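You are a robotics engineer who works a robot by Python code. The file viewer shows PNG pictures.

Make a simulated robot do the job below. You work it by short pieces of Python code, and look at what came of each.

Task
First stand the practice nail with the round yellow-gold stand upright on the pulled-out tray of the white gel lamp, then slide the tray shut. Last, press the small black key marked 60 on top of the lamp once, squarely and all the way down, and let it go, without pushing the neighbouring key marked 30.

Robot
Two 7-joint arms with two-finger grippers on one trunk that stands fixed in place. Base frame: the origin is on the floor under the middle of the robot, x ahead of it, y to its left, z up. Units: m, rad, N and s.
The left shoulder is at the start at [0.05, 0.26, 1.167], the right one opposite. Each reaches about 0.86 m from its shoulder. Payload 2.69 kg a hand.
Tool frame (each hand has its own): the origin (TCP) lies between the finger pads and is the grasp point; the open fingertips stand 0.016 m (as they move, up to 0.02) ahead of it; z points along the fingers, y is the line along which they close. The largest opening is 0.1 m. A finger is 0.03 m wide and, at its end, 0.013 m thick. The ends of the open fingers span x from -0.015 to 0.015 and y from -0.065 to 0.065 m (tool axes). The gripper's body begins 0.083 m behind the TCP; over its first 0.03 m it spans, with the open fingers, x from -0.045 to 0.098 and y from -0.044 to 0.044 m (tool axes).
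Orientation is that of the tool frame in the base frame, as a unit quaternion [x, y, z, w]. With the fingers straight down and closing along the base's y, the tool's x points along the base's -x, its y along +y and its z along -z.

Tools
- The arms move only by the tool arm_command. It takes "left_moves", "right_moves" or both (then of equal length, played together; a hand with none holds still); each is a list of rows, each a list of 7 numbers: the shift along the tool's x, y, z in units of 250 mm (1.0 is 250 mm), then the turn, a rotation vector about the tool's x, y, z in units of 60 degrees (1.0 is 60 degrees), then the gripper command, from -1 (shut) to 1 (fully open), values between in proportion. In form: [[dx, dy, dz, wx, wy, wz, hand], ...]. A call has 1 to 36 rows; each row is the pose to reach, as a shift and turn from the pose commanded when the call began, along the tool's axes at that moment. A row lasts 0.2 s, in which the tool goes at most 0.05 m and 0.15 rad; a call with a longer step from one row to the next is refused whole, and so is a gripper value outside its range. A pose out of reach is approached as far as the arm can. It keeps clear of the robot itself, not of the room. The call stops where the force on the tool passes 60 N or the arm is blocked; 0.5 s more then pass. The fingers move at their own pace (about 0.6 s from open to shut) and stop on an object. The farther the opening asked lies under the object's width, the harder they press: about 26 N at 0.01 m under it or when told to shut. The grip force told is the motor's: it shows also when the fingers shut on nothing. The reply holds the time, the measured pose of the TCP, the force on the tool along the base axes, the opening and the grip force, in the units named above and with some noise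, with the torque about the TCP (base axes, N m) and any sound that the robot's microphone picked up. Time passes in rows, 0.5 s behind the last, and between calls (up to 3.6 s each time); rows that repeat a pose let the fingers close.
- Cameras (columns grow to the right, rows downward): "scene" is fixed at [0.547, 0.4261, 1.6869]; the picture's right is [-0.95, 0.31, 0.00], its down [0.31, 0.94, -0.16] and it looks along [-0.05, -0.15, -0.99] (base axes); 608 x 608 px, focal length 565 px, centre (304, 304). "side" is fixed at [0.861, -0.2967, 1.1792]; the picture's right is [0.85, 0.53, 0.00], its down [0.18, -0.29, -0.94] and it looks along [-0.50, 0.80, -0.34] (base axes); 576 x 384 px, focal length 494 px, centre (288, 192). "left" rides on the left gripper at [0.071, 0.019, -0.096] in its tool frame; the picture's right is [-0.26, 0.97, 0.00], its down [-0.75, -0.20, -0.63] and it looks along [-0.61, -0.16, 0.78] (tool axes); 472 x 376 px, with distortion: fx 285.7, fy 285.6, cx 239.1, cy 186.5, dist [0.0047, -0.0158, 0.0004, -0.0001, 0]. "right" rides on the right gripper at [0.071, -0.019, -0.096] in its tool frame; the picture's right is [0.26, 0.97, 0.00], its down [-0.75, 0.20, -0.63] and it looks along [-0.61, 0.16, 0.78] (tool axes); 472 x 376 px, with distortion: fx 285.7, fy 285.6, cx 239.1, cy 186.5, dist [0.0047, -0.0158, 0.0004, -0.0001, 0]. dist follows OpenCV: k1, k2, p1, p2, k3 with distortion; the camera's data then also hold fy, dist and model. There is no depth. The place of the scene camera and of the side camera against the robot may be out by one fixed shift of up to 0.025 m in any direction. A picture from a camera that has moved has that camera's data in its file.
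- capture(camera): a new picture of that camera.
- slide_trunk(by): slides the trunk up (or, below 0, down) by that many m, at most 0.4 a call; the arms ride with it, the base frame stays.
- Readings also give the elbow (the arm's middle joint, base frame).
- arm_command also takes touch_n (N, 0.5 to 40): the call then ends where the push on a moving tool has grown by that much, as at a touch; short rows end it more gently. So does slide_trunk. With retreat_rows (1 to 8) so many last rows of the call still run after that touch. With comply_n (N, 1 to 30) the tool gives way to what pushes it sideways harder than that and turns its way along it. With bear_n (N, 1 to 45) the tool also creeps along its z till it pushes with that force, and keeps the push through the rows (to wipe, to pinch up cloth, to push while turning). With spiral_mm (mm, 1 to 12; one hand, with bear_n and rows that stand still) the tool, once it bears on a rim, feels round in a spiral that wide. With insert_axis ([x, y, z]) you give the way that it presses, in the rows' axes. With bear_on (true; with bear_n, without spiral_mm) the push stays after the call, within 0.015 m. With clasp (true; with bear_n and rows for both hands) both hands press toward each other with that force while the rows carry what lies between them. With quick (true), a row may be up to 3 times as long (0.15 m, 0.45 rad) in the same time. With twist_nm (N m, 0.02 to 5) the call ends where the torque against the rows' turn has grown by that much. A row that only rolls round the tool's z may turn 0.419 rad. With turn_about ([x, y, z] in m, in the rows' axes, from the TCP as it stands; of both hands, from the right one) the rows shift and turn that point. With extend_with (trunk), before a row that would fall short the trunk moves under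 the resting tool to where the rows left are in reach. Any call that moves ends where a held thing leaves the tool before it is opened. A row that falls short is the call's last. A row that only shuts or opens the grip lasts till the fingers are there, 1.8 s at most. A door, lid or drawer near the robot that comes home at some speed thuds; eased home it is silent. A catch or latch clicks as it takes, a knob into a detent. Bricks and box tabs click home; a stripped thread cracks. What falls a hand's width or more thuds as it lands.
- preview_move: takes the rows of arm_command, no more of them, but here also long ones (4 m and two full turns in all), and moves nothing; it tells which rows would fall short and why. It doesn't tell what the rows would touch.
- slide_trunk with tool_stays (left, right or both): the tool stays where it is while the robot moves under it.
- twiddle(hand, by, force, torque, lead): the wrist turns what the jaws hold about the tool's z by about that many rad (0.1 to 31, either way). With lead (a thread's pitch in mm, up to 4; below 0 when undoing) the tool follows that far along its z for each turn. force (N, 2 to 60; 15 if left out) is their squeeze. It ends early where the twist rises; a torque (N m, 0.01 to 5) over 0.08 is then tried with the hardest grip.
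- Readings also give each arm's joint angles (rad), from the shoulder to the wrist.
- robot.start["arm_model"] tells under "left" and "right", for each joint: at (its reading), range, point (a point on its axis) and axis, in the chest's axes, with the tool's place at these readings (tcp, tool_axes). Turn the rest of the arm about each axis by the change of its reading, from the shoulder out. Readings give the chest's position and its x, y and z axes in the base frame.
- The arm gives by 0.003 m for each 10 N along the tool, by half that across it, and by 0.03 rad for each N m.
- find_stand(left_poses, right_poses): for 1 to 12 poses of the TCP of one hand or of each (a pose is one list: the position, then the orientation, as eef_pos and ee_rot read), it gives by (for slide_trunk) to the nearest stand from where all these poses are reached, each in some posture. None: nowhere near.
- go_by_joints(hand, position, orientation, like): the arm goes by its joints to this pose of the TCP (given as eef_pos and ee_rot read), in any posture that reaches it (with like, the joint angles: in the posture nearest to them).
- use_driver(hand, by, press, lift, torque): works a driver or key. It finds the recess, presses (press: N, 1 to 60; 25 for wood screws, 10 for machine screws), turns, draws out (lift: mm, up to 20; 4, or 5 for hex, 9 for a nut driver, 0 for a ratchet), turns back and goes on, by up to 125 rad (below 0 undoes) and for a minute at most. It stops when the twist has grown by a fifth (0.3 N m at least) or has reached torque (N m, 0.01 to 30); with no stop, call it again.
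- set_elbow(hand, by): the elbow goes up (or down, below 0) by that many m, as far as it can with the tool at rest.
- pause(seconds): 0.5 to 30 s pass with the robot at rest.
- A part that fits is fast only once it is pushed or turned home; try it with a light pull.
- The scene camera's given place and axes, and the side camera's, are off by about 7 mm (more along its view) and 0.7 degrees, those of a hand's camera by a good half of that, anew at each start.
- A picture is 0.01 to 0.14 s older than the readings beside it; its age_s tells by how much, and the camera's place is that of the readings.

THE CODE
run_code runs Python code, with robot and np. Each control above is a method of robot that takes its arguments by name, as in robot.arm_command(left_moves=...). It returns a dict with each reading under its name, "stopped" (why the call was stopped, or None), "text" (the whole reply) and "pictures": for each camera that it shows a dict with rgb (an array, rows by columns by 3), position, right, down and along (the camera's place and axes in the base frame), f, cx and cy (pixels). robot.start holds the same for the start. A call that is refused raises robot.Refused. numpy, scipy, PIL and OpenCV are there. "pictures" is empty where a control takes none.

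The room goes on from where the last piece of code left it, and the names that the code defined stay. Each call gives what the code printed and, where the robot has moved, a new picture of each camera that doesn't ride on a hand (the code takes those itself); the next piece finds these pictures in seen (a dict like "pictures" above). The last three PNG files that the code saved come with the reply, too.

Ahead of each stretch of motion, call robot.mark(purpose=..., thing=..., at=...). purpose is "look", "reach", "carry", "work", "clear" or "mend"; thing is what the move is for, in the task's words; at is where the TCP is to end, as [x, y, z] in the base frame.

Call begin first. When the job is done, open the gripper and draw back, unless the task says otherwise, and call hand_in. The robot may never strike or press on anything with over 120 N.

Request:
begin()

```text
The code runs in /workdir/runs/start0.
t: 0.0
left_eef_pos: [0.3707, 0.4673, 1.0684]
left_ee_rot: [-0.001, 1.0, 0.0, 0.001]
left_wrist_force: [-0.8, 0.6, 0.4]
left_moment: [0.01, 0.03, -0.01]
left_finger_gap: 0.1
left_grasp_force: 0.0
left_joint angles: [-0.033, 1.808, 0.201, 1.955, 1.854, -1.632, 0.422]
left_elbow: [0.0729, 0.5801, 1.2494]
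right_eef_pos: [0.4395, 0.0677, 1.113]
right_ee_rot: [0.0, 1.0, -0.001, 0.0]
right_wrist_force: [0.1, 0.1, 0.9]
right_moment: [0.05, 0.01, 0.02]
right_finger_gap: 0.0998
right_grasp_force: 0.0
right_joint angles: [1.805, -0.009, -1.396, 1.358, -1.374, 1.785, -1.733]
right_elbow: [0.3735, -0.2376, 1.2487]
trunk travel left (down, up): [-0.225, 0.098]
chest position: [0.0003, 0.0003, 1.1662]
chest axes: [[1.0, 0.0004, 0.0], [-0.0004, 1.0, 0.0], [0.0, 0.0, 1.0]]
at 0 s; pictures: scene, side
```

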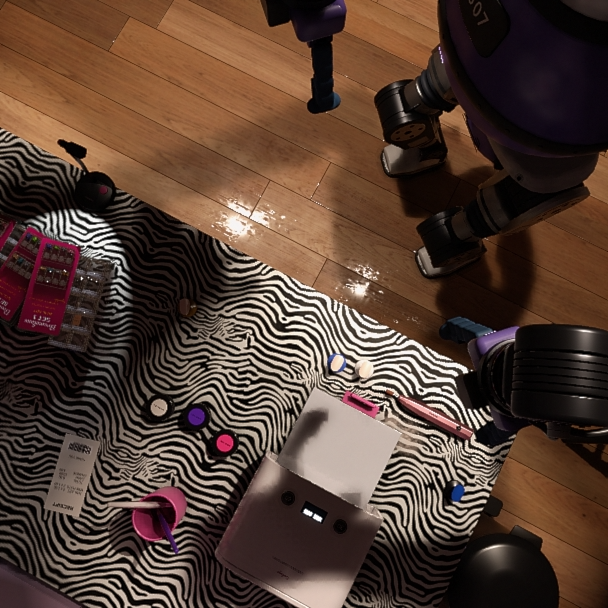

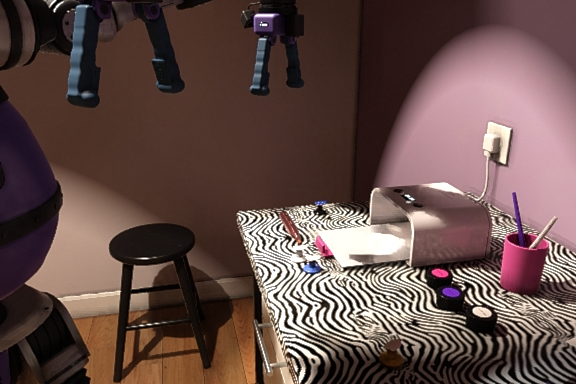

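```python
from PIL import Image
import cv2, os
print(robot.start.keys())
P=robot.start['pictures']
for k,v in P.items():
    print(k,{a:b for a,b in v.items() if a!='rgb'})
def save(rgb,name,box=None,s=1,gamma=1.0):
    im=np.asarray(rgb)
    if box is not None:
        im=im[box[1]:box[3],box[0]:box[2]]
    if gamma!=1.0:
        im=(255*(im/255.)**gamma).astype(np.uint8)
    im=cv2.resize(im,None,fx=s,fy=s,interpolation=cv2.INTER_CUBIC)
    Image.fromarray(im).save(name)
save(P['scene']['rgb'],'a.png',(140,260,520,608),3,0.7)
save(P['side']['rgb'],'b.png',(230,160,576,384),3,0.8)
l=robot.capture(camera='left'); r=robot.capture(camera='right')
print(l.keys())
L=l['pictures']['left'];R=r['pictures']['right']
save(np.hstack([L['rgb'],R['rgb']]),'c.png',None,1.6,0.7)
print(robot.start['arm_model'])
```

```text
dict_keys(['stopped', 'text', 't', 'left_eef_pos', 'left_ee_rot', 'left_wrist_force', 'left_moment', 'left_finger_gap', 'left_grasp_force', 'left_joint angles', 'left_elbow', 'right_eef_pos', 'right_ee_rot', 'right_wrist_force', 'right_moment', 'right_finger_gap', 'right_grasp_force', 'right_joint angles', 'right_elbow', 'trunk travel left (down, up)', 'chest position', 'chest axes', 'pictures', 'arm_model'])
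scene {'position': array([0.547 , 0.4261, 1.6869]), 'right': array([-0.9498,  0.3129,  0.    ]), 'down': array([ 0.3091,  0.9382, -0.1556]), 'along': array([-0.0487, -0.1477, -0.9878]), 'f': 564.8, 'cx': 304.0, 'cy': 304.0, 'age_s': 0.071}
right {'position': array([0.3703, 0.0479, 1.2085]), 'right': array([-0.2579,  0.9662,  0.    ]), 'down': array([0.7508, 0.2004, 0.6295]), 'along': array([ 0.6082,  0.1624, -0.777 ]), 'f': 285.7, 'cx': 239.1, 'cy': 186.5, 'fy': 285.6, 'dist': array([ 0.0047, -0.0158,  0.0004, -0.0001,  0.    ]), 'model': 'radial', 'age_s': 0.04}
left {'position': array([0.3007, 0.487 , 1.1649]), 'right': array([2.563e-01, 9.667e-01, 8.000e-04]), 'down': array([ 0.7515, -0.1998,  0.6287]), 'along': array([ 0.6078, -0.1605, -0.7776]), 'f': 285.7, 'cx': 239.1, 'cy': 186.5, 'fy': 285.6, 'dist': array([ 0.0047, -0.0158,  0.0004, -0.0001,  0.    ]), 'model': 'radial', 'age_s': 0.047}
side {'position': array([ 0.861 , -0.2967,  1.1792]), 'right': array([0.8477, 0.5305, 0.    ]), 'down': array([ 0.1804, -0.2882, -0.9404]), 'along': array([-0.4989,  0.7972, -0.34  ]), 'f': 494.2, 'cx': 288.0, 'cy': 192.0, 'age_s': 0.052}
dict_keys(['stopped', 'text', 'taken', 'pictures'])
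{'left': {'at': [-0.03334, 1.80868, 0.20106, 1.95442, 1.85389, -1.63241, 0.42185], 'range': [[-1.15192, 2.96706], [-0.40143, 2.56563], [-2.56563, 2.56563], [0.03491, 2.51327], [-2.86234, 2.86234], [-2.00713, 2.00713], [-3.00197, 3.00197]], 'point': [[0.05, 0.1914, 0.0], [0.05, 0.26, 0.0], [0.0508, 0.3562, 0.0233], [0.0723, 0.5798, 0.0809], [0.1731, 0.5557, 0.0928], [0.3714, 0.4671, 0.1062], [0.3714, 0.4671, 0.0512]], 'axis': [[0.0, -1.0, 0.0], [0.9994, 0.0, -0.0333], [-0.0079, -0.9719, -0.2354], [0.1679, 0.2308, -0.9584], [-0.9112, 0.4073, -0.0616], [-0.4081, -0.9129, 0.0001], [0.0, 0.0001, 1.0]], 'slides': [False, False, False, False, False, False, False], 'tcp': [0.3714, 0.4671, -0.0988], 'tool_axes': [[-1.0, -0.0015, 0.0], [-0.0015, 1.0, -0.0001], [0.0, -0.0001, -1.0]]}, 'right': {'at': [1.80415, -0.0089, -1.39557, 1.35769, -1.37427, 1.78512, -1.73346], 'range': [[-1.15192, 2.96706], [-0.40143, 2.56563], [-2.56563, 2.56563], [0.03491, 2.51327], [-2.86234, 2.86234], [-2.00713, 2.00713], [-3.00197, 3.00197]], 'point': [[0.05, -0.1914, 0.0], [0.05, -0.26, 0.0], [0.1463, -0.2591, 0.0229], [0.3701, -0.2374, 0.0797], [0.4055, -0.1426, 0.1053], [0.4399, 0.0672, 0.1516], [0.4398, 0.0672, 0.0966]], 'axis': [[0.0, -1.0, 0.0], [0.2313, 0.0, -0.9729], [0.9728, 0.0089, 0.2313], [-0.2262, -0.1743, 0.9583], [0.158, 0.9643, 0.2127], [-0.9868, 0.1617, 0.0003], [-0.0003, 0.0, -1.0]], 'slides': [False, False, False, False, False, False, False], 'tcp': [0.4398, 0.0672, -0.0534], 'tool_axes': [[-1.0, -0.0002, 0.0003], [-0.0002, 1.0, 0.0], [-0.0003, 0.0, -1.0]]}}
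at 0 s; pictures: a.png, b.png, c.png
```

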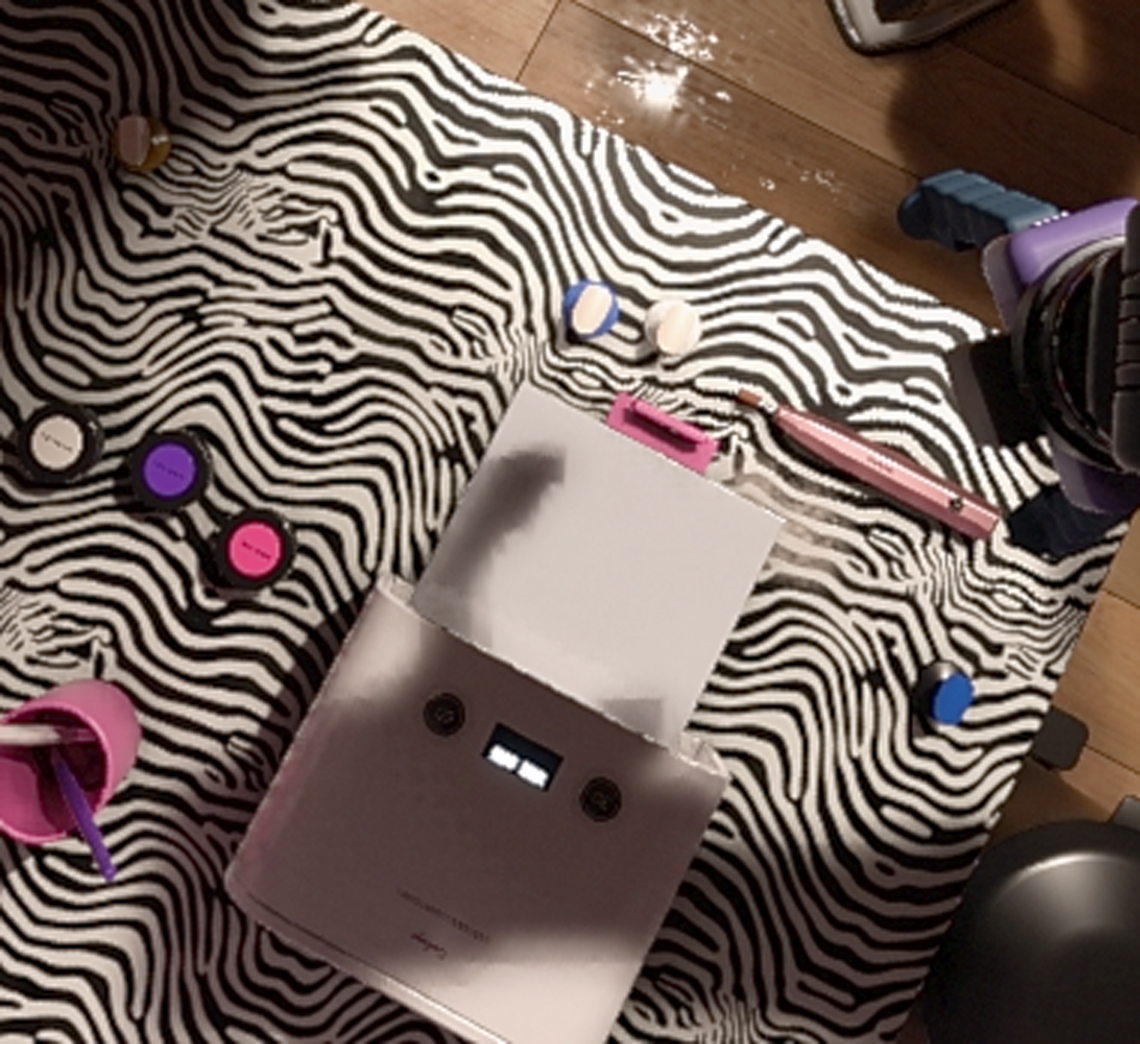

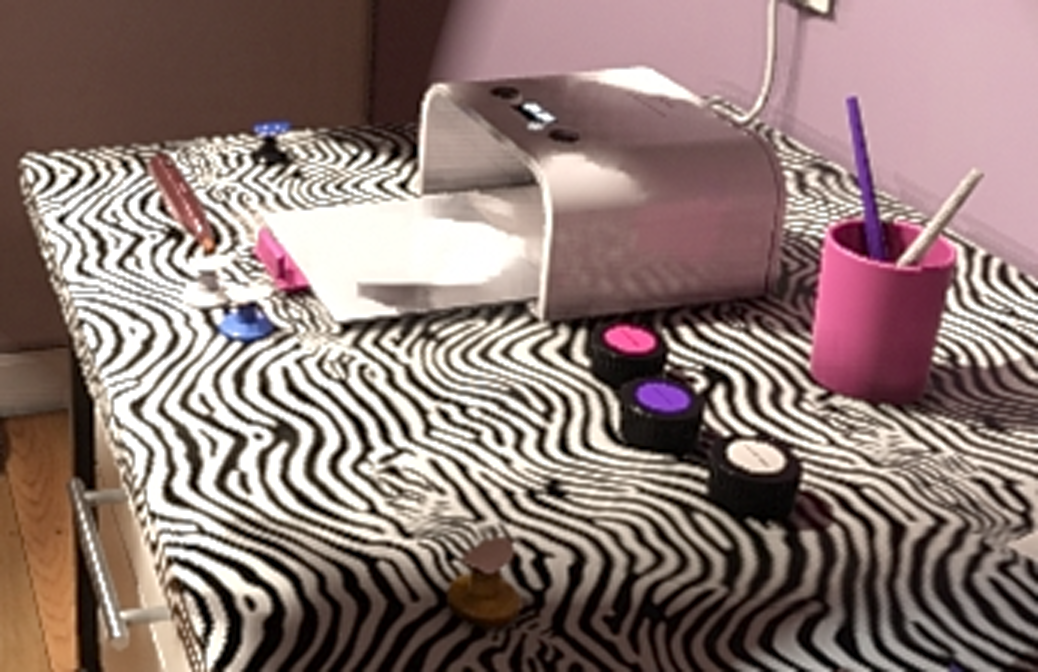

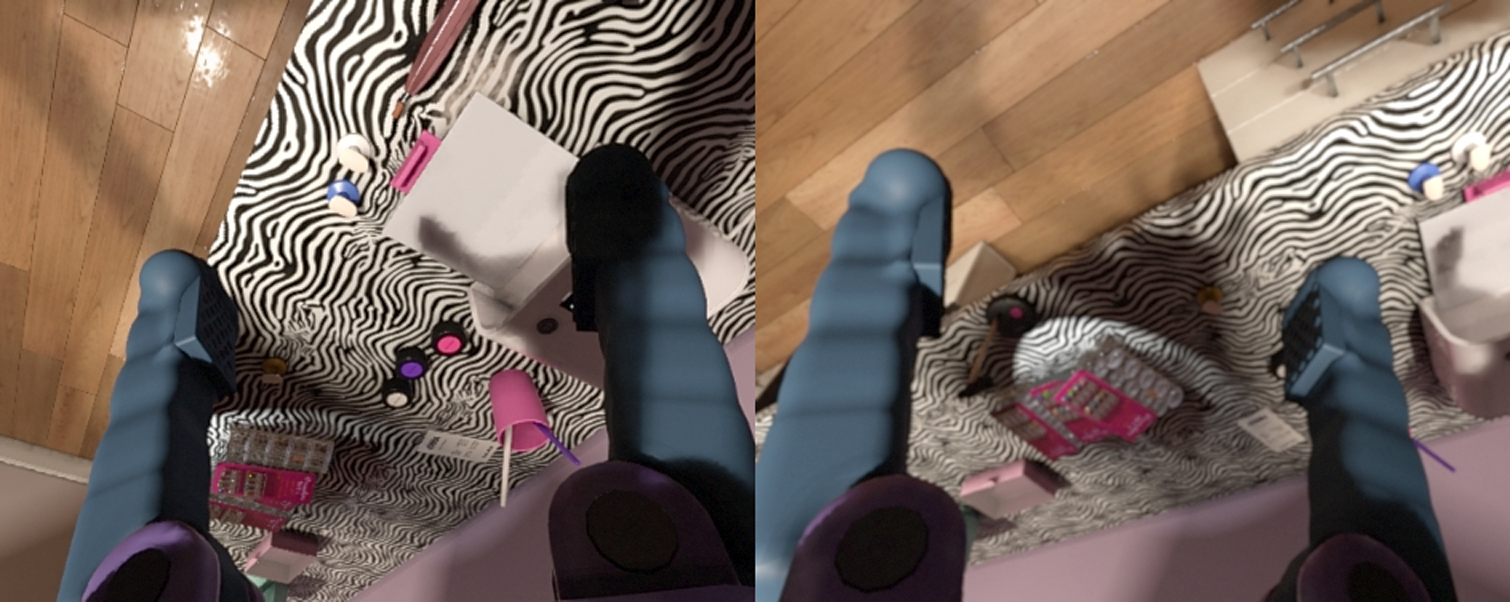

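```python
S=P['scene'];D=P['side']
def crop(pic,c,h=25,s=12,gamma=0.7,w=None,grid=True):
    w=w or h
    x0,y0=int(c[0]-w),int(c[1]-h)
    im=np.asarray(pic['rgb'])
    im=cv2.copyMakeBorder(im,200,200,200,200,cv2.BORDER_CONSTANT)[y0+200:y0+200+2*h,x0+200:x0+200+2*w]
    im=(255*(im/255.)**gamma).astype(np.uint8)
    im=cv2.resize(im,None,fx=s,fy=s,interpolation=cv2.INTER_CUBIC)
    if grid:
        st=10 if s>=6 else 20
        for x in range((x0//st+1)*st,x0+2*w,st):
            X=int((x-x0+0.5)*s); cv2.line(im,(X,0),(X,8),(0,255,0),1); cv2.putText(im,str(x),(X-12,20),0,0.4,(0,255,0),1)
        for y in range((y0//st+1)*st,y0+2*h,st):
            Y=int((y-y0+0.5)*s); cv2.line(im,(0,Y),(8,Y),(0,255,0),1); cv2.putText(im,str(y),(10,Y+4),0,0.4,(0,255,0),1)
    return im
def sv(im,n): Image.fromarray(im).save(n)
sv(np.vstack([np.hstack([crop(S,(187,307),20,14,0.55),crop(D,(391,352),20,14,0.55)]),np.hstack([crop(L,(171,231),20,14,0.55),crop(R,(284,186),20,14,0.55)])]),'a.png')
sv(np.vstack([crop(S,(314,513),30,12,0.5,w=48),]),'b.png')
sv(np.hstack([crop(S,(355,385),40,8,0.9),crop(D,(320,250),40,8,1.0)]),'c.png')
```

```text
at 0 s; pictures: a.png, b.png, c.png
```

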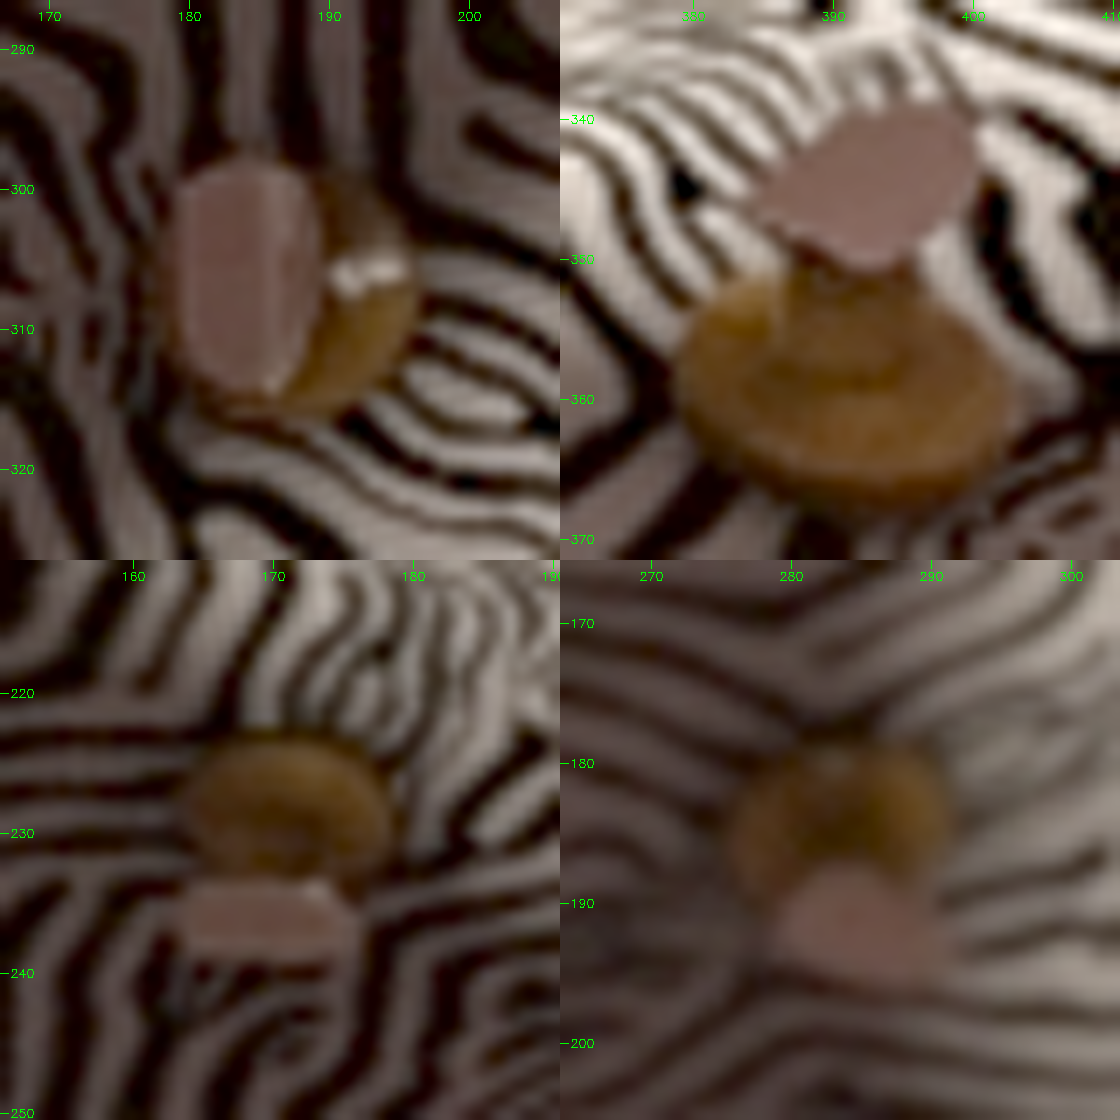

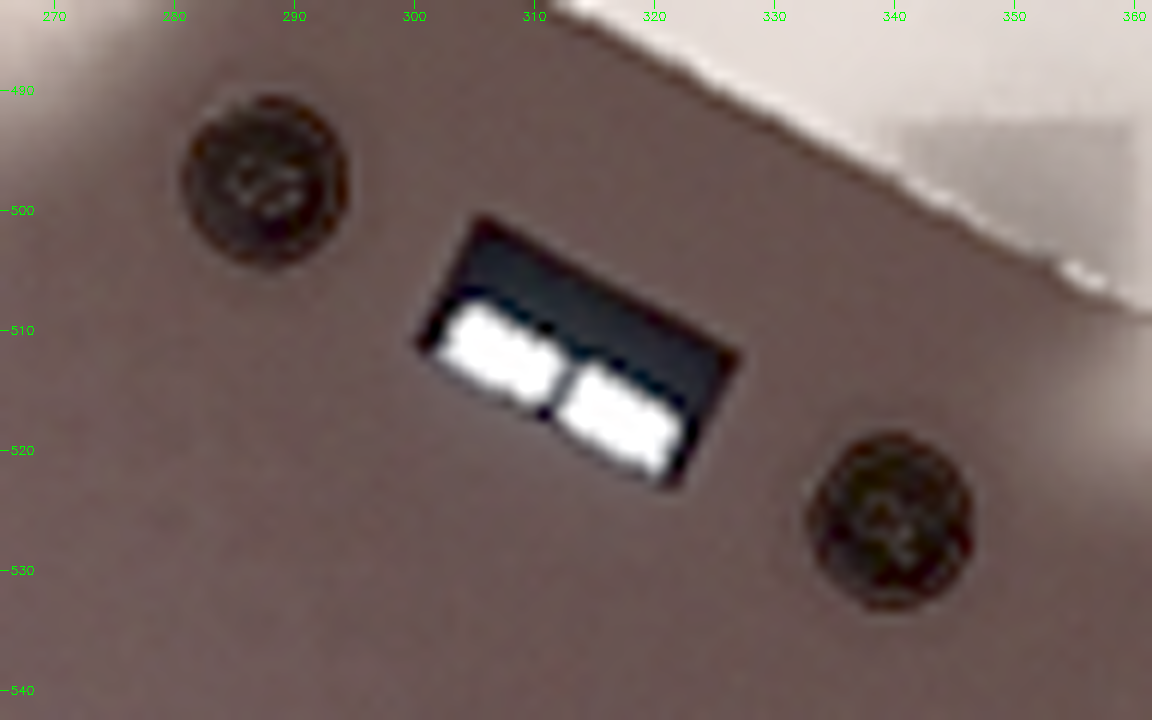

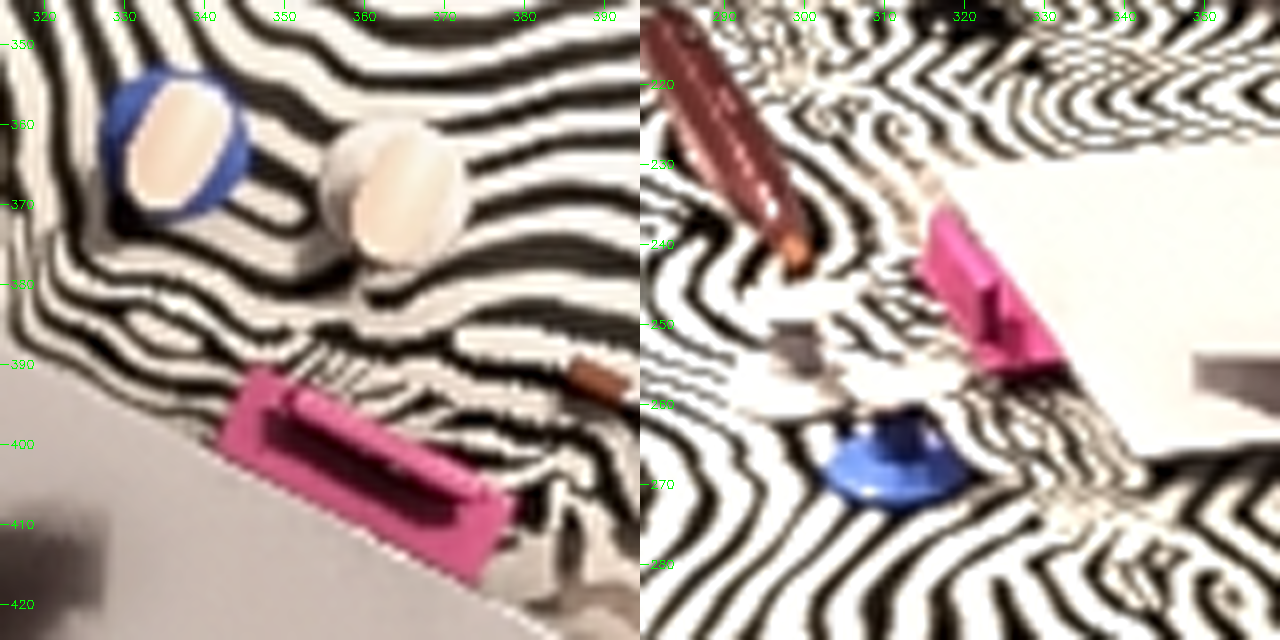

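```python
sv(crop(L,(280,150),110,5,0.8,w=110),'a.png')
sv(crop(D,(400,240),80,6,1.0,w=110),'b.png')
sv(crop(R,(410,160),90,6,0.8,w=62),'c.png')
```

```text
at 0 s; pictures: a.png, b.png, c.png
```

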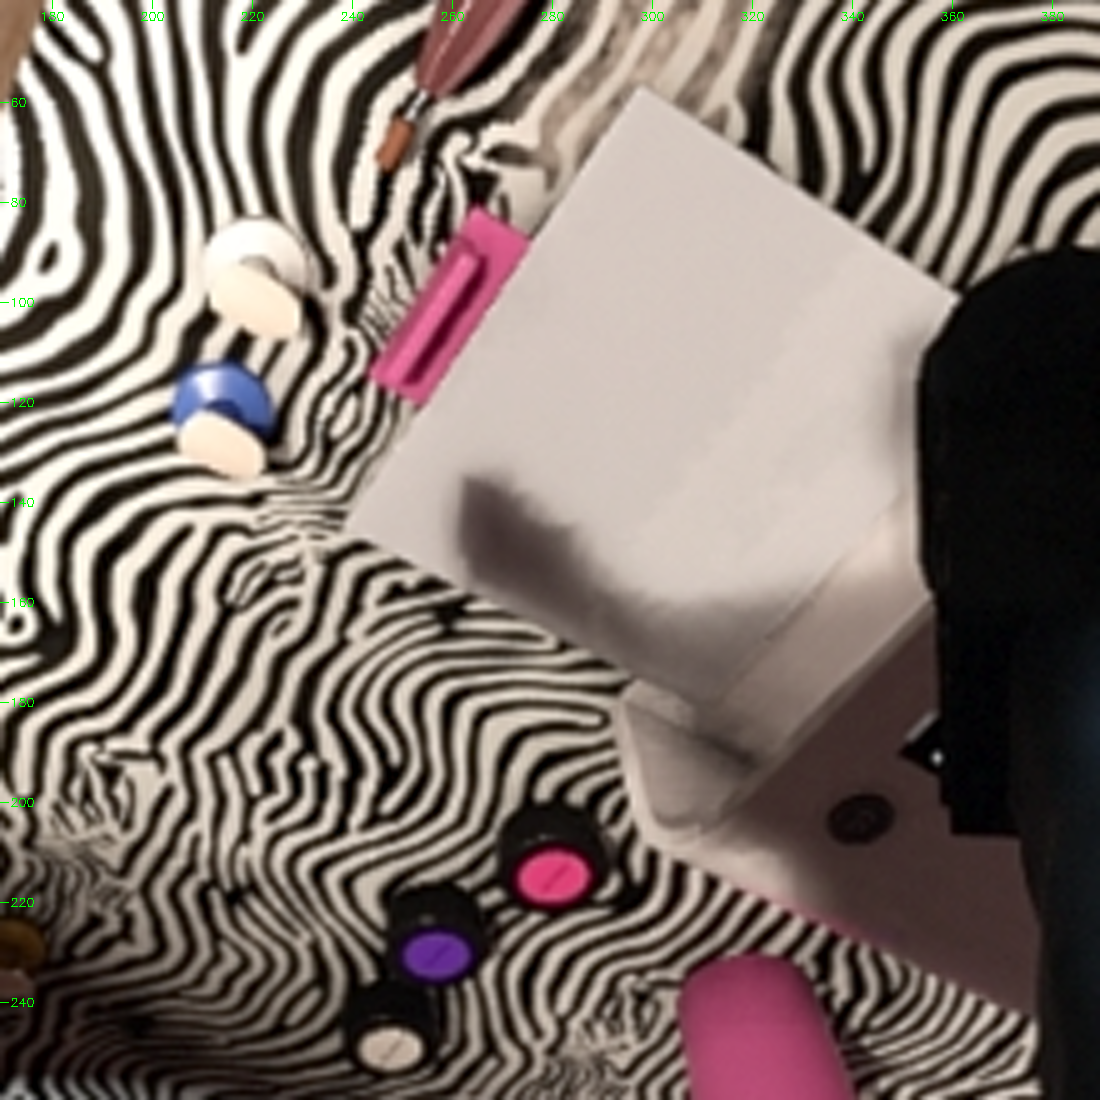

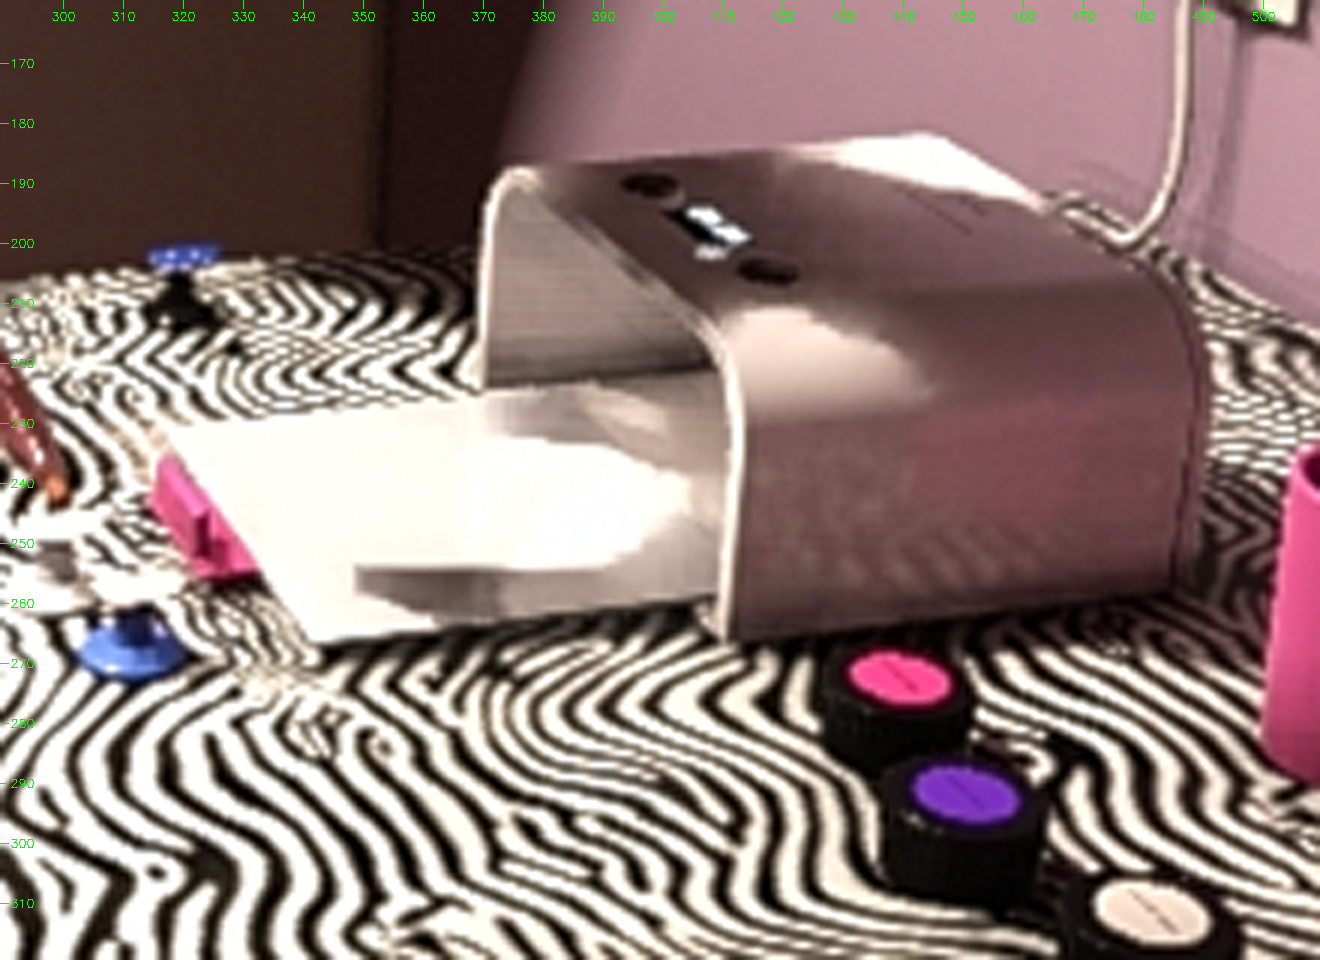

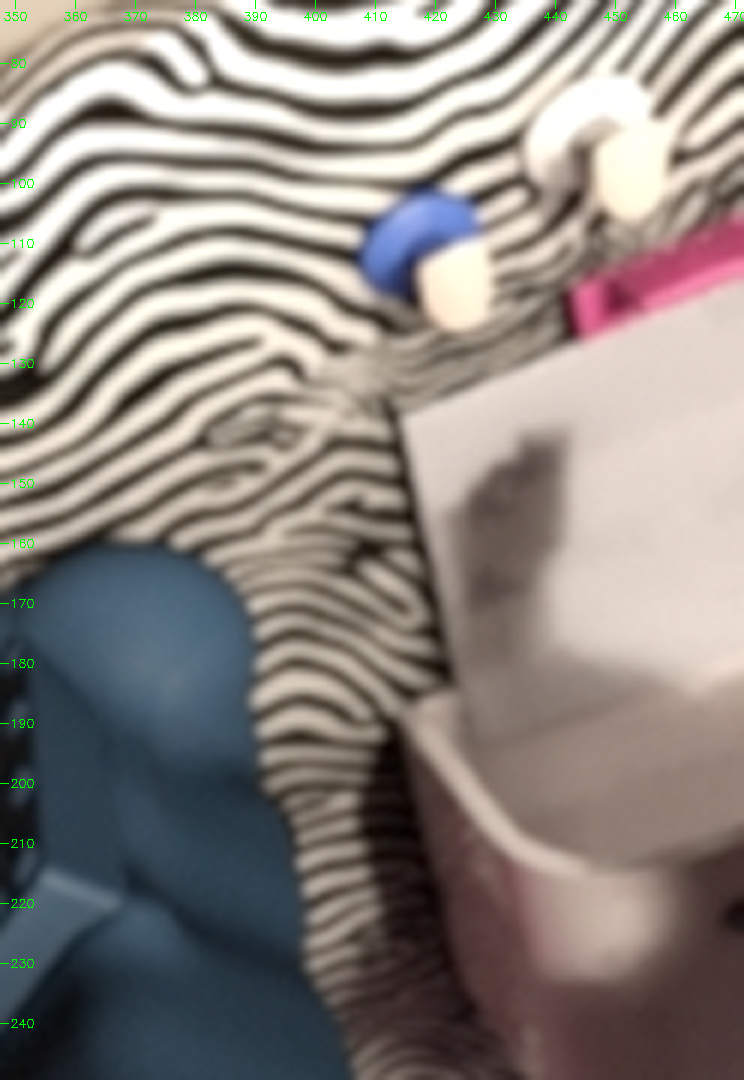

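```python
sv(crop(S,(310,490),118,5,0.8,w=110),'a.png')
sv(crop(S,(190,425),40,8,0.8,w=60),'b.png')
sv(crop(D,(460,295),45,8,0.8,w=60),'c.png')
```

```text
at 0 s; pictures: a.png, b.png, c.png
```

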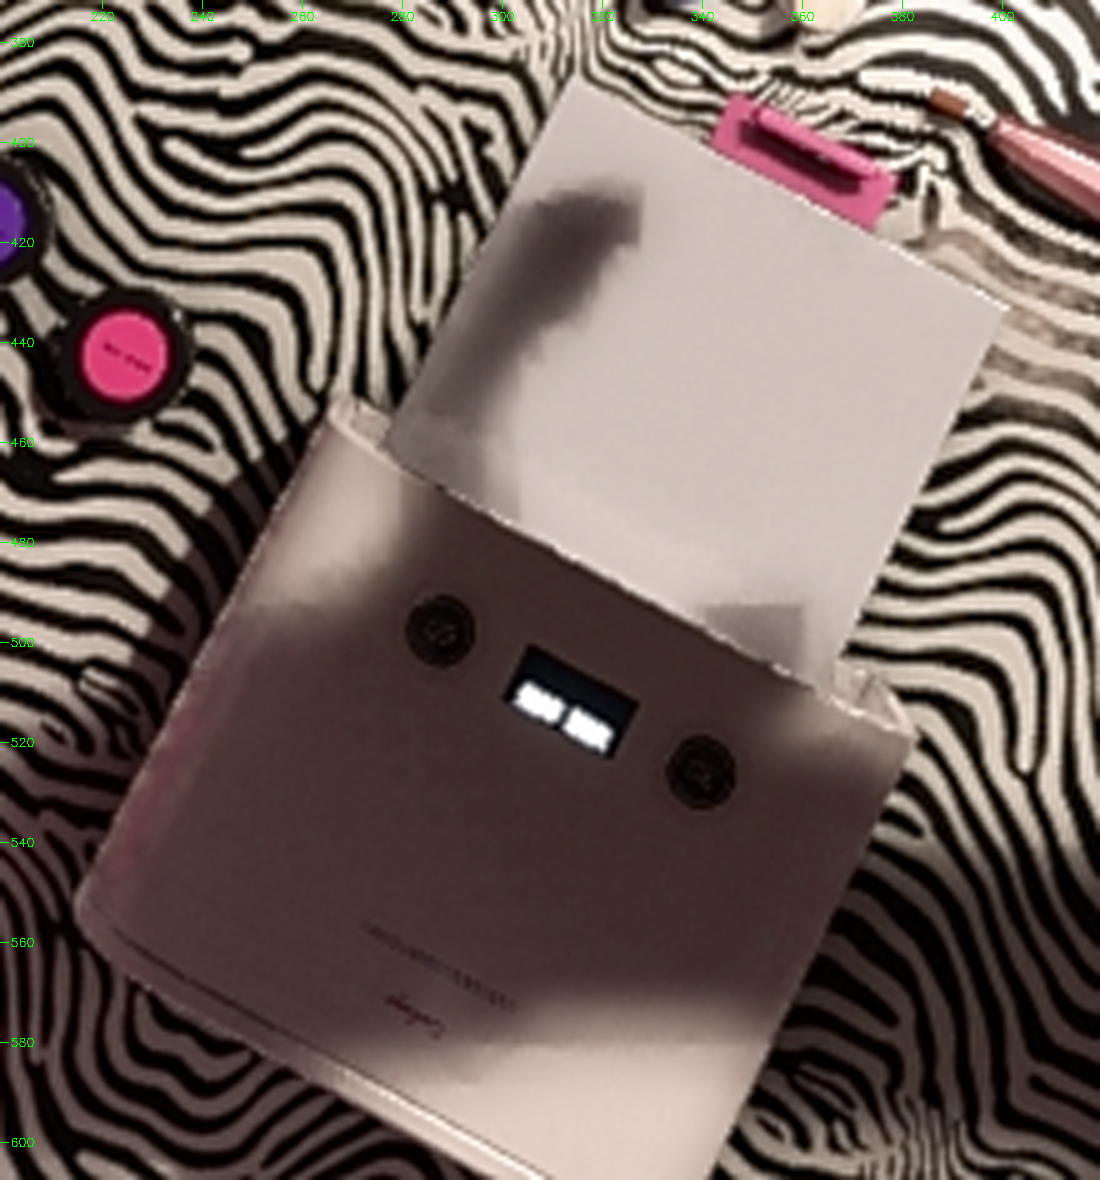

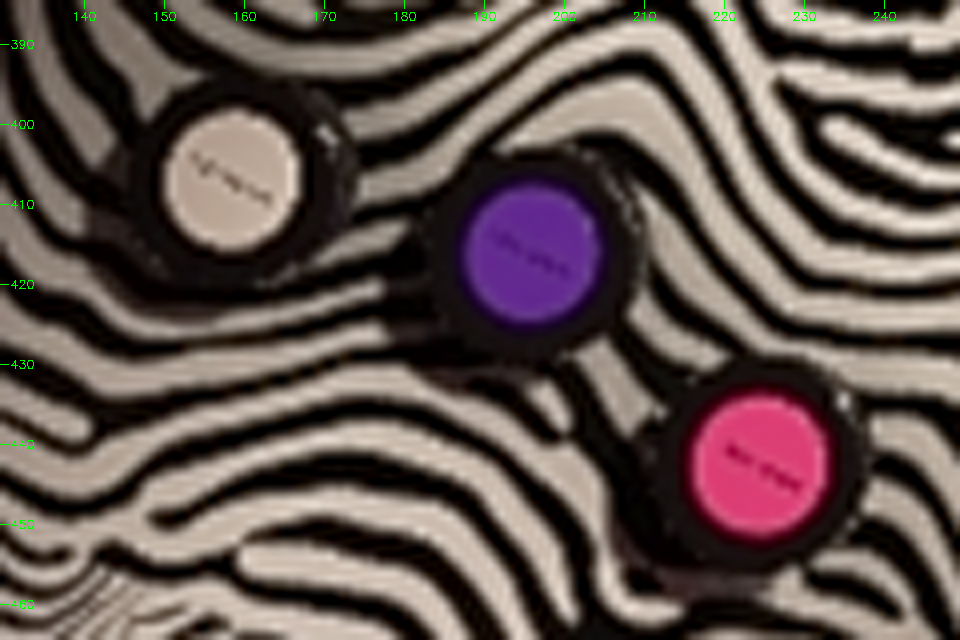

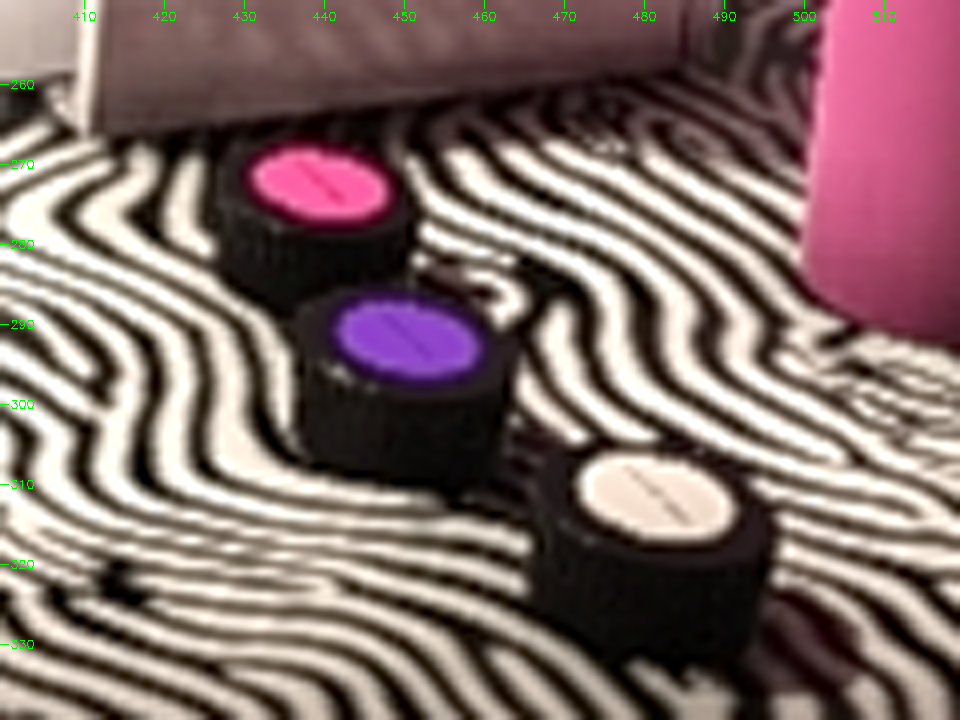

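```python
from scipy.spatial.transform import Rotation as Rot
from scipy.optimize import least_squares
np.set_printoptions(precision=4,suppress=True,linewidth=160)
views={'S':(S,'scene'),'D':(D,'side'),'L0':(L,'left'),'R0':(R,'right')}
obs={
'gold_base':{'S':(187,307),'D':(390.7,359),'L0':(171,229),'R0':(283.5,185)},
'gold_nail':{'S':(184,306),'D':(392.5,344),'L0':(169.7,236),'R0':(285,191.5)},
'blue_base':{'S':(336.5,362.5),'D':(311.2,267.5),'L0':(213.7,120.5),'R0':(417.5,110.3)},
'blue_nail':{'S':(336.7,362.8),'L0':(213.5,128.3),'R0':(423.3,116.7)},
'white_nail':{'S':(364.7,369.3),'L0':(220.3,100),'R0':(452.5,98)},
'pot_w':{'S':(158.5,406.8),'D':(481.5,311.5),'L0':(247.7,249.2)},
'pot_p':{'S':(195.7,416),'D':(450.3,291.8),'L0':(256.7,230.6)},
'pot_k':{'S':(224.3,442.5),'D':(439.3,272.5),'L0':(280,214.8)},
'keyA':{'S':(287.6,497.6),'D':(417.5,204.6),'L0':(341.5,203.2)},
'keyB':{'S':(339.8,525.9),'D':(397.6,190.3)},
'tray_c1':{'S':(315,387.8),'D':(342,266),'L0':(238,145.3),'R0':(414.3,138.8)},
'tray_c2':{'S':(401.5,433.5),'D':(317,231),'L0':(297.7,56.8)},
'tab_c1':{'S':(345.6,390.3),'D':(322.3,255.3),'L0':(243.2,114.5),'R0':(442.3,117.5)},
'tab_c2':{'S':(379.2,407.5),'L0':(265,80.7)},
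'tab_c3':{'S':(341.3,400.7),'D':(332,254),'L0':(252.8,120.7),'R0':(444.5,126.3)},
'tab_c4':{'S':(374,417.7),'L0':(275.3,87.3)},
'fin1':{'S':(350.7,394),'D':(323,245),'L0':(246.3,113)},
'fin2':{'S':(375,406.3),'D':(317.3,235.3),'L0':(264,89.5)},
'drill':{'S':(389.3,391.7),'D':(299,240.8),'L0':(248.3,68.3)},
'bluenail2':{'S':(457,492.5),'D':(320,202)},
}
def camRT(pic,d=None):
    Rm=np.array([pic['right'],pic['down'],pic['along']]).T
    u,_,vt=np.linalg.svd(Rm); Rm=u@vt
    p=np.array(pic['position'],float)
    if d is not None:
        p=p+Rm@d[:3]; Rm=Rm@Rot.from_rotvec(d[3:6]).as_matrix()
    return Rm,p
def proj(pic,X,d=None):
    Rm,p=camRT(pic,d)
    c=(np.atleast_2d(X)-p)@Rm
    x=c[:,0]/c[:,2];y=c[:,1]/c[:,2]
    if 'dist' in pic:
        k1,k2,p1,p2,k3=pic['dist']; r2=x*x+y*y; f=1+k1*r2+k2*r2*r2+k3*r2**3
        x,y=x*f+2*p1*x*y+p2*(r2+2*x*x),y*f+p1*(r2+2*y*y)+2*p2*x*y
    o=np.stack([pic['f']*x+pic['cx']-OFF,pic.get('fy',pic['f'])*y+pic['cy']-OFF],1)
    return o[0] if np.ndim(X)==1 else o
OFF=0.5
def ray(pic,uv,d=None):
    Rm,p=camRT(pic,d)
    x=(uv[0]+OFF-pic['cx'])/pic['f'];y=(uv[1]+OFF-pic['cy'])/pic.get('fy',pic['f'])
    if 'dist' in pic:
        x,y=cv2.undistortPoints(np.array([[[x,y]]]),np.eye(3),np.array(pic['dist']))[0,0]
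    v=Rm@np.array([x,y,1]); return p,v/np.linalg.norm(v)
def tri(rs):
    A=np.zeros((3,3));b=np.zeros(3)
    for p,v in rs:
        M=np.eye(3)-np.outer(v,v);A+=M;b+=M@p
    return np.linalg.solve(A,b)
cams=['scene','side','left','right']
def BA(verbose=True,sig=0.6):
    global CD,PT
    names=list(obs)
    X0=[tri([ray(views[v][0],uv) for v,uv in obs[n].items()]) for n in names]
    def unpack(x):
        sh=x[24:27]; cd={c:x[6*i:6*i+6].copy() for i,c in enumerate(cams)}
        for c,pic in (('scene',S),('side',D)):
            cd[c][:3]+=camRT(pic)[0].T@sh
        return cd,x[27:].reshape(-1,3)
    def res(x):
        cd,X=unpack(x); r=[]
        for n,Xn in zip(names,X):
            for v,uv in obs[n].items():
                r+=list((proj(views[v][0],Xn,cd[views[v][1]])-uv)/sig)
        for i,c in enumerate(cams):
            k=1 if i<2 else 0.55
            r+=list(x[6*i:6*i+3]/(k*np.array([0.004,0.004,0.006])))+list(x[6*i+3:6*i+6]/(k*0.007))
        r+=list(x[24:27]/0.012)
        return np.array(r)
    s=least_squares(res,np.r_[np.zeros(27),np.ravel(X0)],loss='soft_l1',x_scale=0.01)
    CD,X=unpack(s.x); PT=dict(zip(names,X))
    cov=np.linalg.inv(s.jac.T@s.jac); sd=np.sqrt(np.diag(cov))[27:].reshape(-1,3)
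    if verbose:
        print('shift',s.x[24:27]); 
        for c in cams: print(c,CD[c])
        for n,e in zip(names,sd):
            print(n,PT[n],'sd',e,{v:np.round(proj(views[v][0],PT[n],CD[views[v][1]])-uv,1).tolist() for v,uv in obs[n].items()})
BA()
```

```text
shift [ 0.0058 -0.0026  0.0015]
scene [-0.0071  0.0001 -0.0024 -0.0024 -0.0028 -0.0132]
side [ 0.0027  0.0007 -0.0067  0.0017  0.0071 -0.0012]
left [-0.0002  0.0004  0.0016 -0.0004 -0.0013 -0.001 ]
right [ 0.0007 -0.0004 -0.0014  0.0005  0.0014 -0.0001]
gold_base [0.7001 0.2325 0.7512] sd [0.0035 0.0025 0.004 ] {'S': [-0.5, 0.2], 'D': [-0.0, -0.3], 'L0': [-0.1, -0.3], 'R0': [-0.3, -0.3]}
gold_nail [0.7   0.234 0.773] sd [0.0035 0.0024 0.0039] {'S': [0.1, 0.2], 'D': [-0.2, 0.3], 'L0': [-0.1, 0.4], 'R0': [0.3, 0.2]}
blue_base [0.4881 0.3963 0.7503] sd [0.0027 0.0023 0.0041] {'S': [0.2, 0.2], 'D': [-0.2, 0.1], 'L0': [0.1, 0.5], 'R0': [-0.0, -0.2]}
blue_nail [0.4899 0.3969 0.7717] sd [0.0027 0.0023 0.004 ] {'S': [-0.2, -0.1], 'L0': [0.1, -0.0], 'R0': [0.1, -0.1]}
white_nail [0.4498 0.4204 0.7726] sd [0.0026 0.0023 0.004 ] {'S': [-0.0, -0.2], 'L0': [0.2, 0.1], 'R0': [0.0, -0.1]}
pot_w [0.7832 0.3785 0.7713] sd [0.004  0.0027 0.004 ] {'S': [0.0, 0.1], 'D': [-0.0, 0.0], 'L0': [-0.1, 0.1]}
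pot_p [0.7303 0.4101 0.7712] sd [0.0037 0.0026 0.004 ] {'S': [0.1, 0.0], 'D': [0.1, -0.0], 'L0': [-0.1, -0.1]}
pot_k [0.6983 0.4633 0.7709] sd [0.0036 0.0027 0.004 ] {'S': [0.1, -0.0], 'D': [0.2, -0.1], 'L0': [-0.1, -0.1]}
keyA [0.6218 0.5613 0.8459] sd [0.0033 0.0029 0.0037] {'S': [-0.2, 0.0], 'D': [-0.1, -0.2], 'L0': [-0.0, -0.2]}
keyB [0.562  0.6209 0.8446] sd [0.0031 0.0033 0.0041] {'S': [0.0, -0.0], 'D': [0.1, -0.0]}
tray_c1 [0.5364 0.4233 0.755 ] sd [0.0029 0.0025 0.0041] {'S': [-1.1, -0.6], 'D': [-0.1, 0.0], 'L0': [0.2, -0.8], 'R0': [0.3, 0.4]}
tray_c2 [0.4249 0.5359 0.7546] sd [0.0027 0.0028 0.0046] {'S': [-0.8, -0.1], 'D': [0.1, -0.3], 'L0': [-0.0, -0.5]}
tab_c1 [0.4876 0.4438 0.7541] sd [0.0027 0.0025 0.0041] {'S': [0.5, -0.1], 'D': [0.8, 0.1], 'L0': [-0.2, 0.0], 'R0': [0.0, 0.1]}
tab_c2 [0.4451 0.4865 0.756 ] sd [0.0027 0.0026 0.005 ] {'S': [0.0, 0.2], 'L0': [-0.2, 0.0]}
tab_c3 [0.5002 0.4567 0.7558] sd [0.0027 0.0025 0.0042] {'S': [-0.0, -0.4], 'D': [0.3, -0.5], 'L0': [0.3, -0.3], 'R0': [-0.3, -0.0]}
tab_c4 [0.4582 0.4992 0.7557] sd [0.0027 0.0026 0.005 ] {'S': [0.0, 0.0], 'L0': [-0.0, 0.0]}
fin1 [0.4822 0.4513 0.7701] sd [0.0029 0.0026 0.0045] {'S': [0.8, -0.3], 'D': [-0.3, 0.5], 'L0': [0.8, 1.7]}
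fin2 [0.4523 0.4826 0.7709] sd [0.0027 0.0026 0.0043] {'S': [0.4, 0.6], 'D': [-0.7, 0.3], 'L0': [-0.1, 0.6]}
drill [0.4217 0.4675 0.7582] sd [0.0026 0.0025 0.0043] {'S': [-0.0, 0.3], 'D': [0.2, -0.1], 'L0': [-0.4, -0.1]}
bluenail2 [0.3728 0.6453 0.7725] sd [0.0028 0.0036 0.0049] {'S': [0.0, -0.0], 'D': [0.0, 0.0]}
at 0 s; pictures: none, as the robot has not moved
```

```python
def onz(v,uv,z):
    p,d=ray(views[v][0],uv,CD[views[v][1]]); return p+d*(z-p[2])/d[2]
a=onz('S',(184.2,297.7),0.773);b=onz('S',(184.4,314.7),0.773)
print('nail',a,b,np.linalg.norm(b-a),np.degrees(np.arctan2(*(b-a)[1::-1])))
print('nail w',np.linalg.norm(onz('S',(179.2,305),0.773)-onz('S',(189.2,305),0.773)),'base d',np.linalg.norm(onz('S',(177.8,307),0.751)-onz('S',(196.3,307),0.751)))
e=PT['tray_c2']-PT['tray_c1']; vv=e/np.linalg.norm(e); vv[2]=0; uu=np.array([vv[1],-vv[0],0]); print('u',uu,np.degrees(np.arctan2(uu[1],uu[0])))
for p0,p1 in (((315,387.8),(277,460)),((401.5,433.5),(366,505))):
    d=onz('S',p1,.755)-onz('S',p0,.755); print('side dir',np.degrees(np.arctan2(d[1],d[0])),np.linalg.norm(d))
O=(PT['tray_c2']+PT['tray_c1'])/2
def uv_(X): return np.array([(X-O)@uu,(X-O)@vv,X[2]])
for n in PT: print(n,uv_(PT[n]))
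print('lamp top front edge',uv_(onz('S',(290,470),.845)),uv_(onz('S',(350,502),.845)))
print('lamp back edge',uv_(onz('S',(240,576),.845)),uv_(onz('S',(300,605),.845)))
print('lamp foot',uv_(onz('D',(410,266),.748)),uv_(onz('L0',(293,178),.748)))
print('table edge',onz('S',(0,128),.748),onz('S',(470,372),.748))
def Rtool(yaw,lean,roll=0):
    R0=Rot.from_quat([0,1,0,0])
    return Rot.from_euler('z',yaw,degrees=True)*Rot.from_euler('y',-lean,degrees=True)*Rot.from_euler('x',roll,degrees=True)*R0
print(Rtool(0,20).as_matrix())
def pose(p,R): return list(map(float,p))+list(map(float,R.as_quat()))
g=np.array([0.70,0.233,0.772]); t=O+uu*0.065; t[2]=0.78
for yaw,lean in ((72,0),(72,15),(72,20),(72,25),(60,20),(45,20),(0,20)):
    r=robot.find_stand(left_poses=[pose(g,Rtool(yaw,lean)),pose(g+[0,0,0.07],Rtool(yaw,lean)),pose(t,Rtool(45,lean))])
    print(yaw,lean,r['text'])
for lean in (0,5,10,15):
    r=robot.find_stand(left_poses=[pose(PT['keyA']+[0,0,0.015],Rtool(35,lean)),pose(PT['keyA']+[0,0,0.06],Rtool(35,lean))])
    print('key',lean,r['text'])
sv(np.hstack([crop(L,(120,220),75,6,0.5,w=50),crop(R,(375,225),75,6,0.5,w=60)]),'a.png')
sv(np.hstack([crop(D,(125,55),55,7,0.6,w=70),crop(D,(275,55),55,7,0.6,w=35)]),'b.png')
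```

```text
nail [0.6961 0.2205 0.773 ] [0.7034 0.2478 0.773 ] 0.028231308462995167 75.05519673085253
nail w 0.016414606297095007 base d 0.031078875654439647
u [0.7105 0.7037 0.    ] 44.727008878605396
side dir 44.379366432279596 0.12999853644276485
side dir 44.405897031786054 0.12564955051229312
gold_base [-0.018  -0.33    0.7512]
gold_nail [-0.0169 -0.3289  0.773 ]
blue_base [-0.0533 -0.0644  0.7503]
blue_nail [-0.0516 -0.0652  0.7717]
white_nail [-0.0636 -0.0204  0.7726]
pot_w [ 0.1438 -0.2848  0.7713]
pot_p [ 0.1284 -0.225   0.7712]
pot_k [ 0.1432 -0.1647  0.7709]
keyA [ 0.1578 -0.0413  0.8459]
keyB [0.1573 0.0432 0.8446]
tray_c1 [-0.     -0.0792  0.755 ]
tray_c2 [0.     0.0792 0.7546]
tab_c1 [-0.0203 -0.0303  0.7541]
tab_c2 [-0.0204  0.03    0.756 ]
tab_c3 [-0.0021 -0.03    0.7558]
tab_c4 [-0.0021  0.0297  0.7557]
fin1 [-0.0188 -0.0212  0.7701]
fin2 [-0.018   0.0221  0.7709]
drill [-0.0504  0.0329  0.7582]
bluenail2 [0.04   0.1936 0.7725]
lamp top front edge [ 0.1223 -0.0559  0.845 ] [0.1214 0.0411 0.845 ]
lamp back edge [ 0.2826 -0.0504  0.845 ] [0.2769 0.0422 0.845 ]
lamp foot [ 0.1261 -0.0941  0.748 ] [ 0.1242 -0.093   0.748 ]
table edge [ 0.9294 -0.1768  0.748 ] [0.2823 0.4771 0.748 ]
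[[-0.9397  0.      0.342 ]
 [ 0.      1.      0.    ]
 [-0.342   0.     -0.9397]]
72 0 by: None
72 15 by: None
72 20 by: None
72 25 by: None
60 20 by: None
45 20 by: -0.1
0 20 by: -0.1
key 0 by: None
key 5 by: None
key 10 by: -0.1
key 15 by: -0.1
at 0 s; pictures: scene, side, a.png, b.png
```

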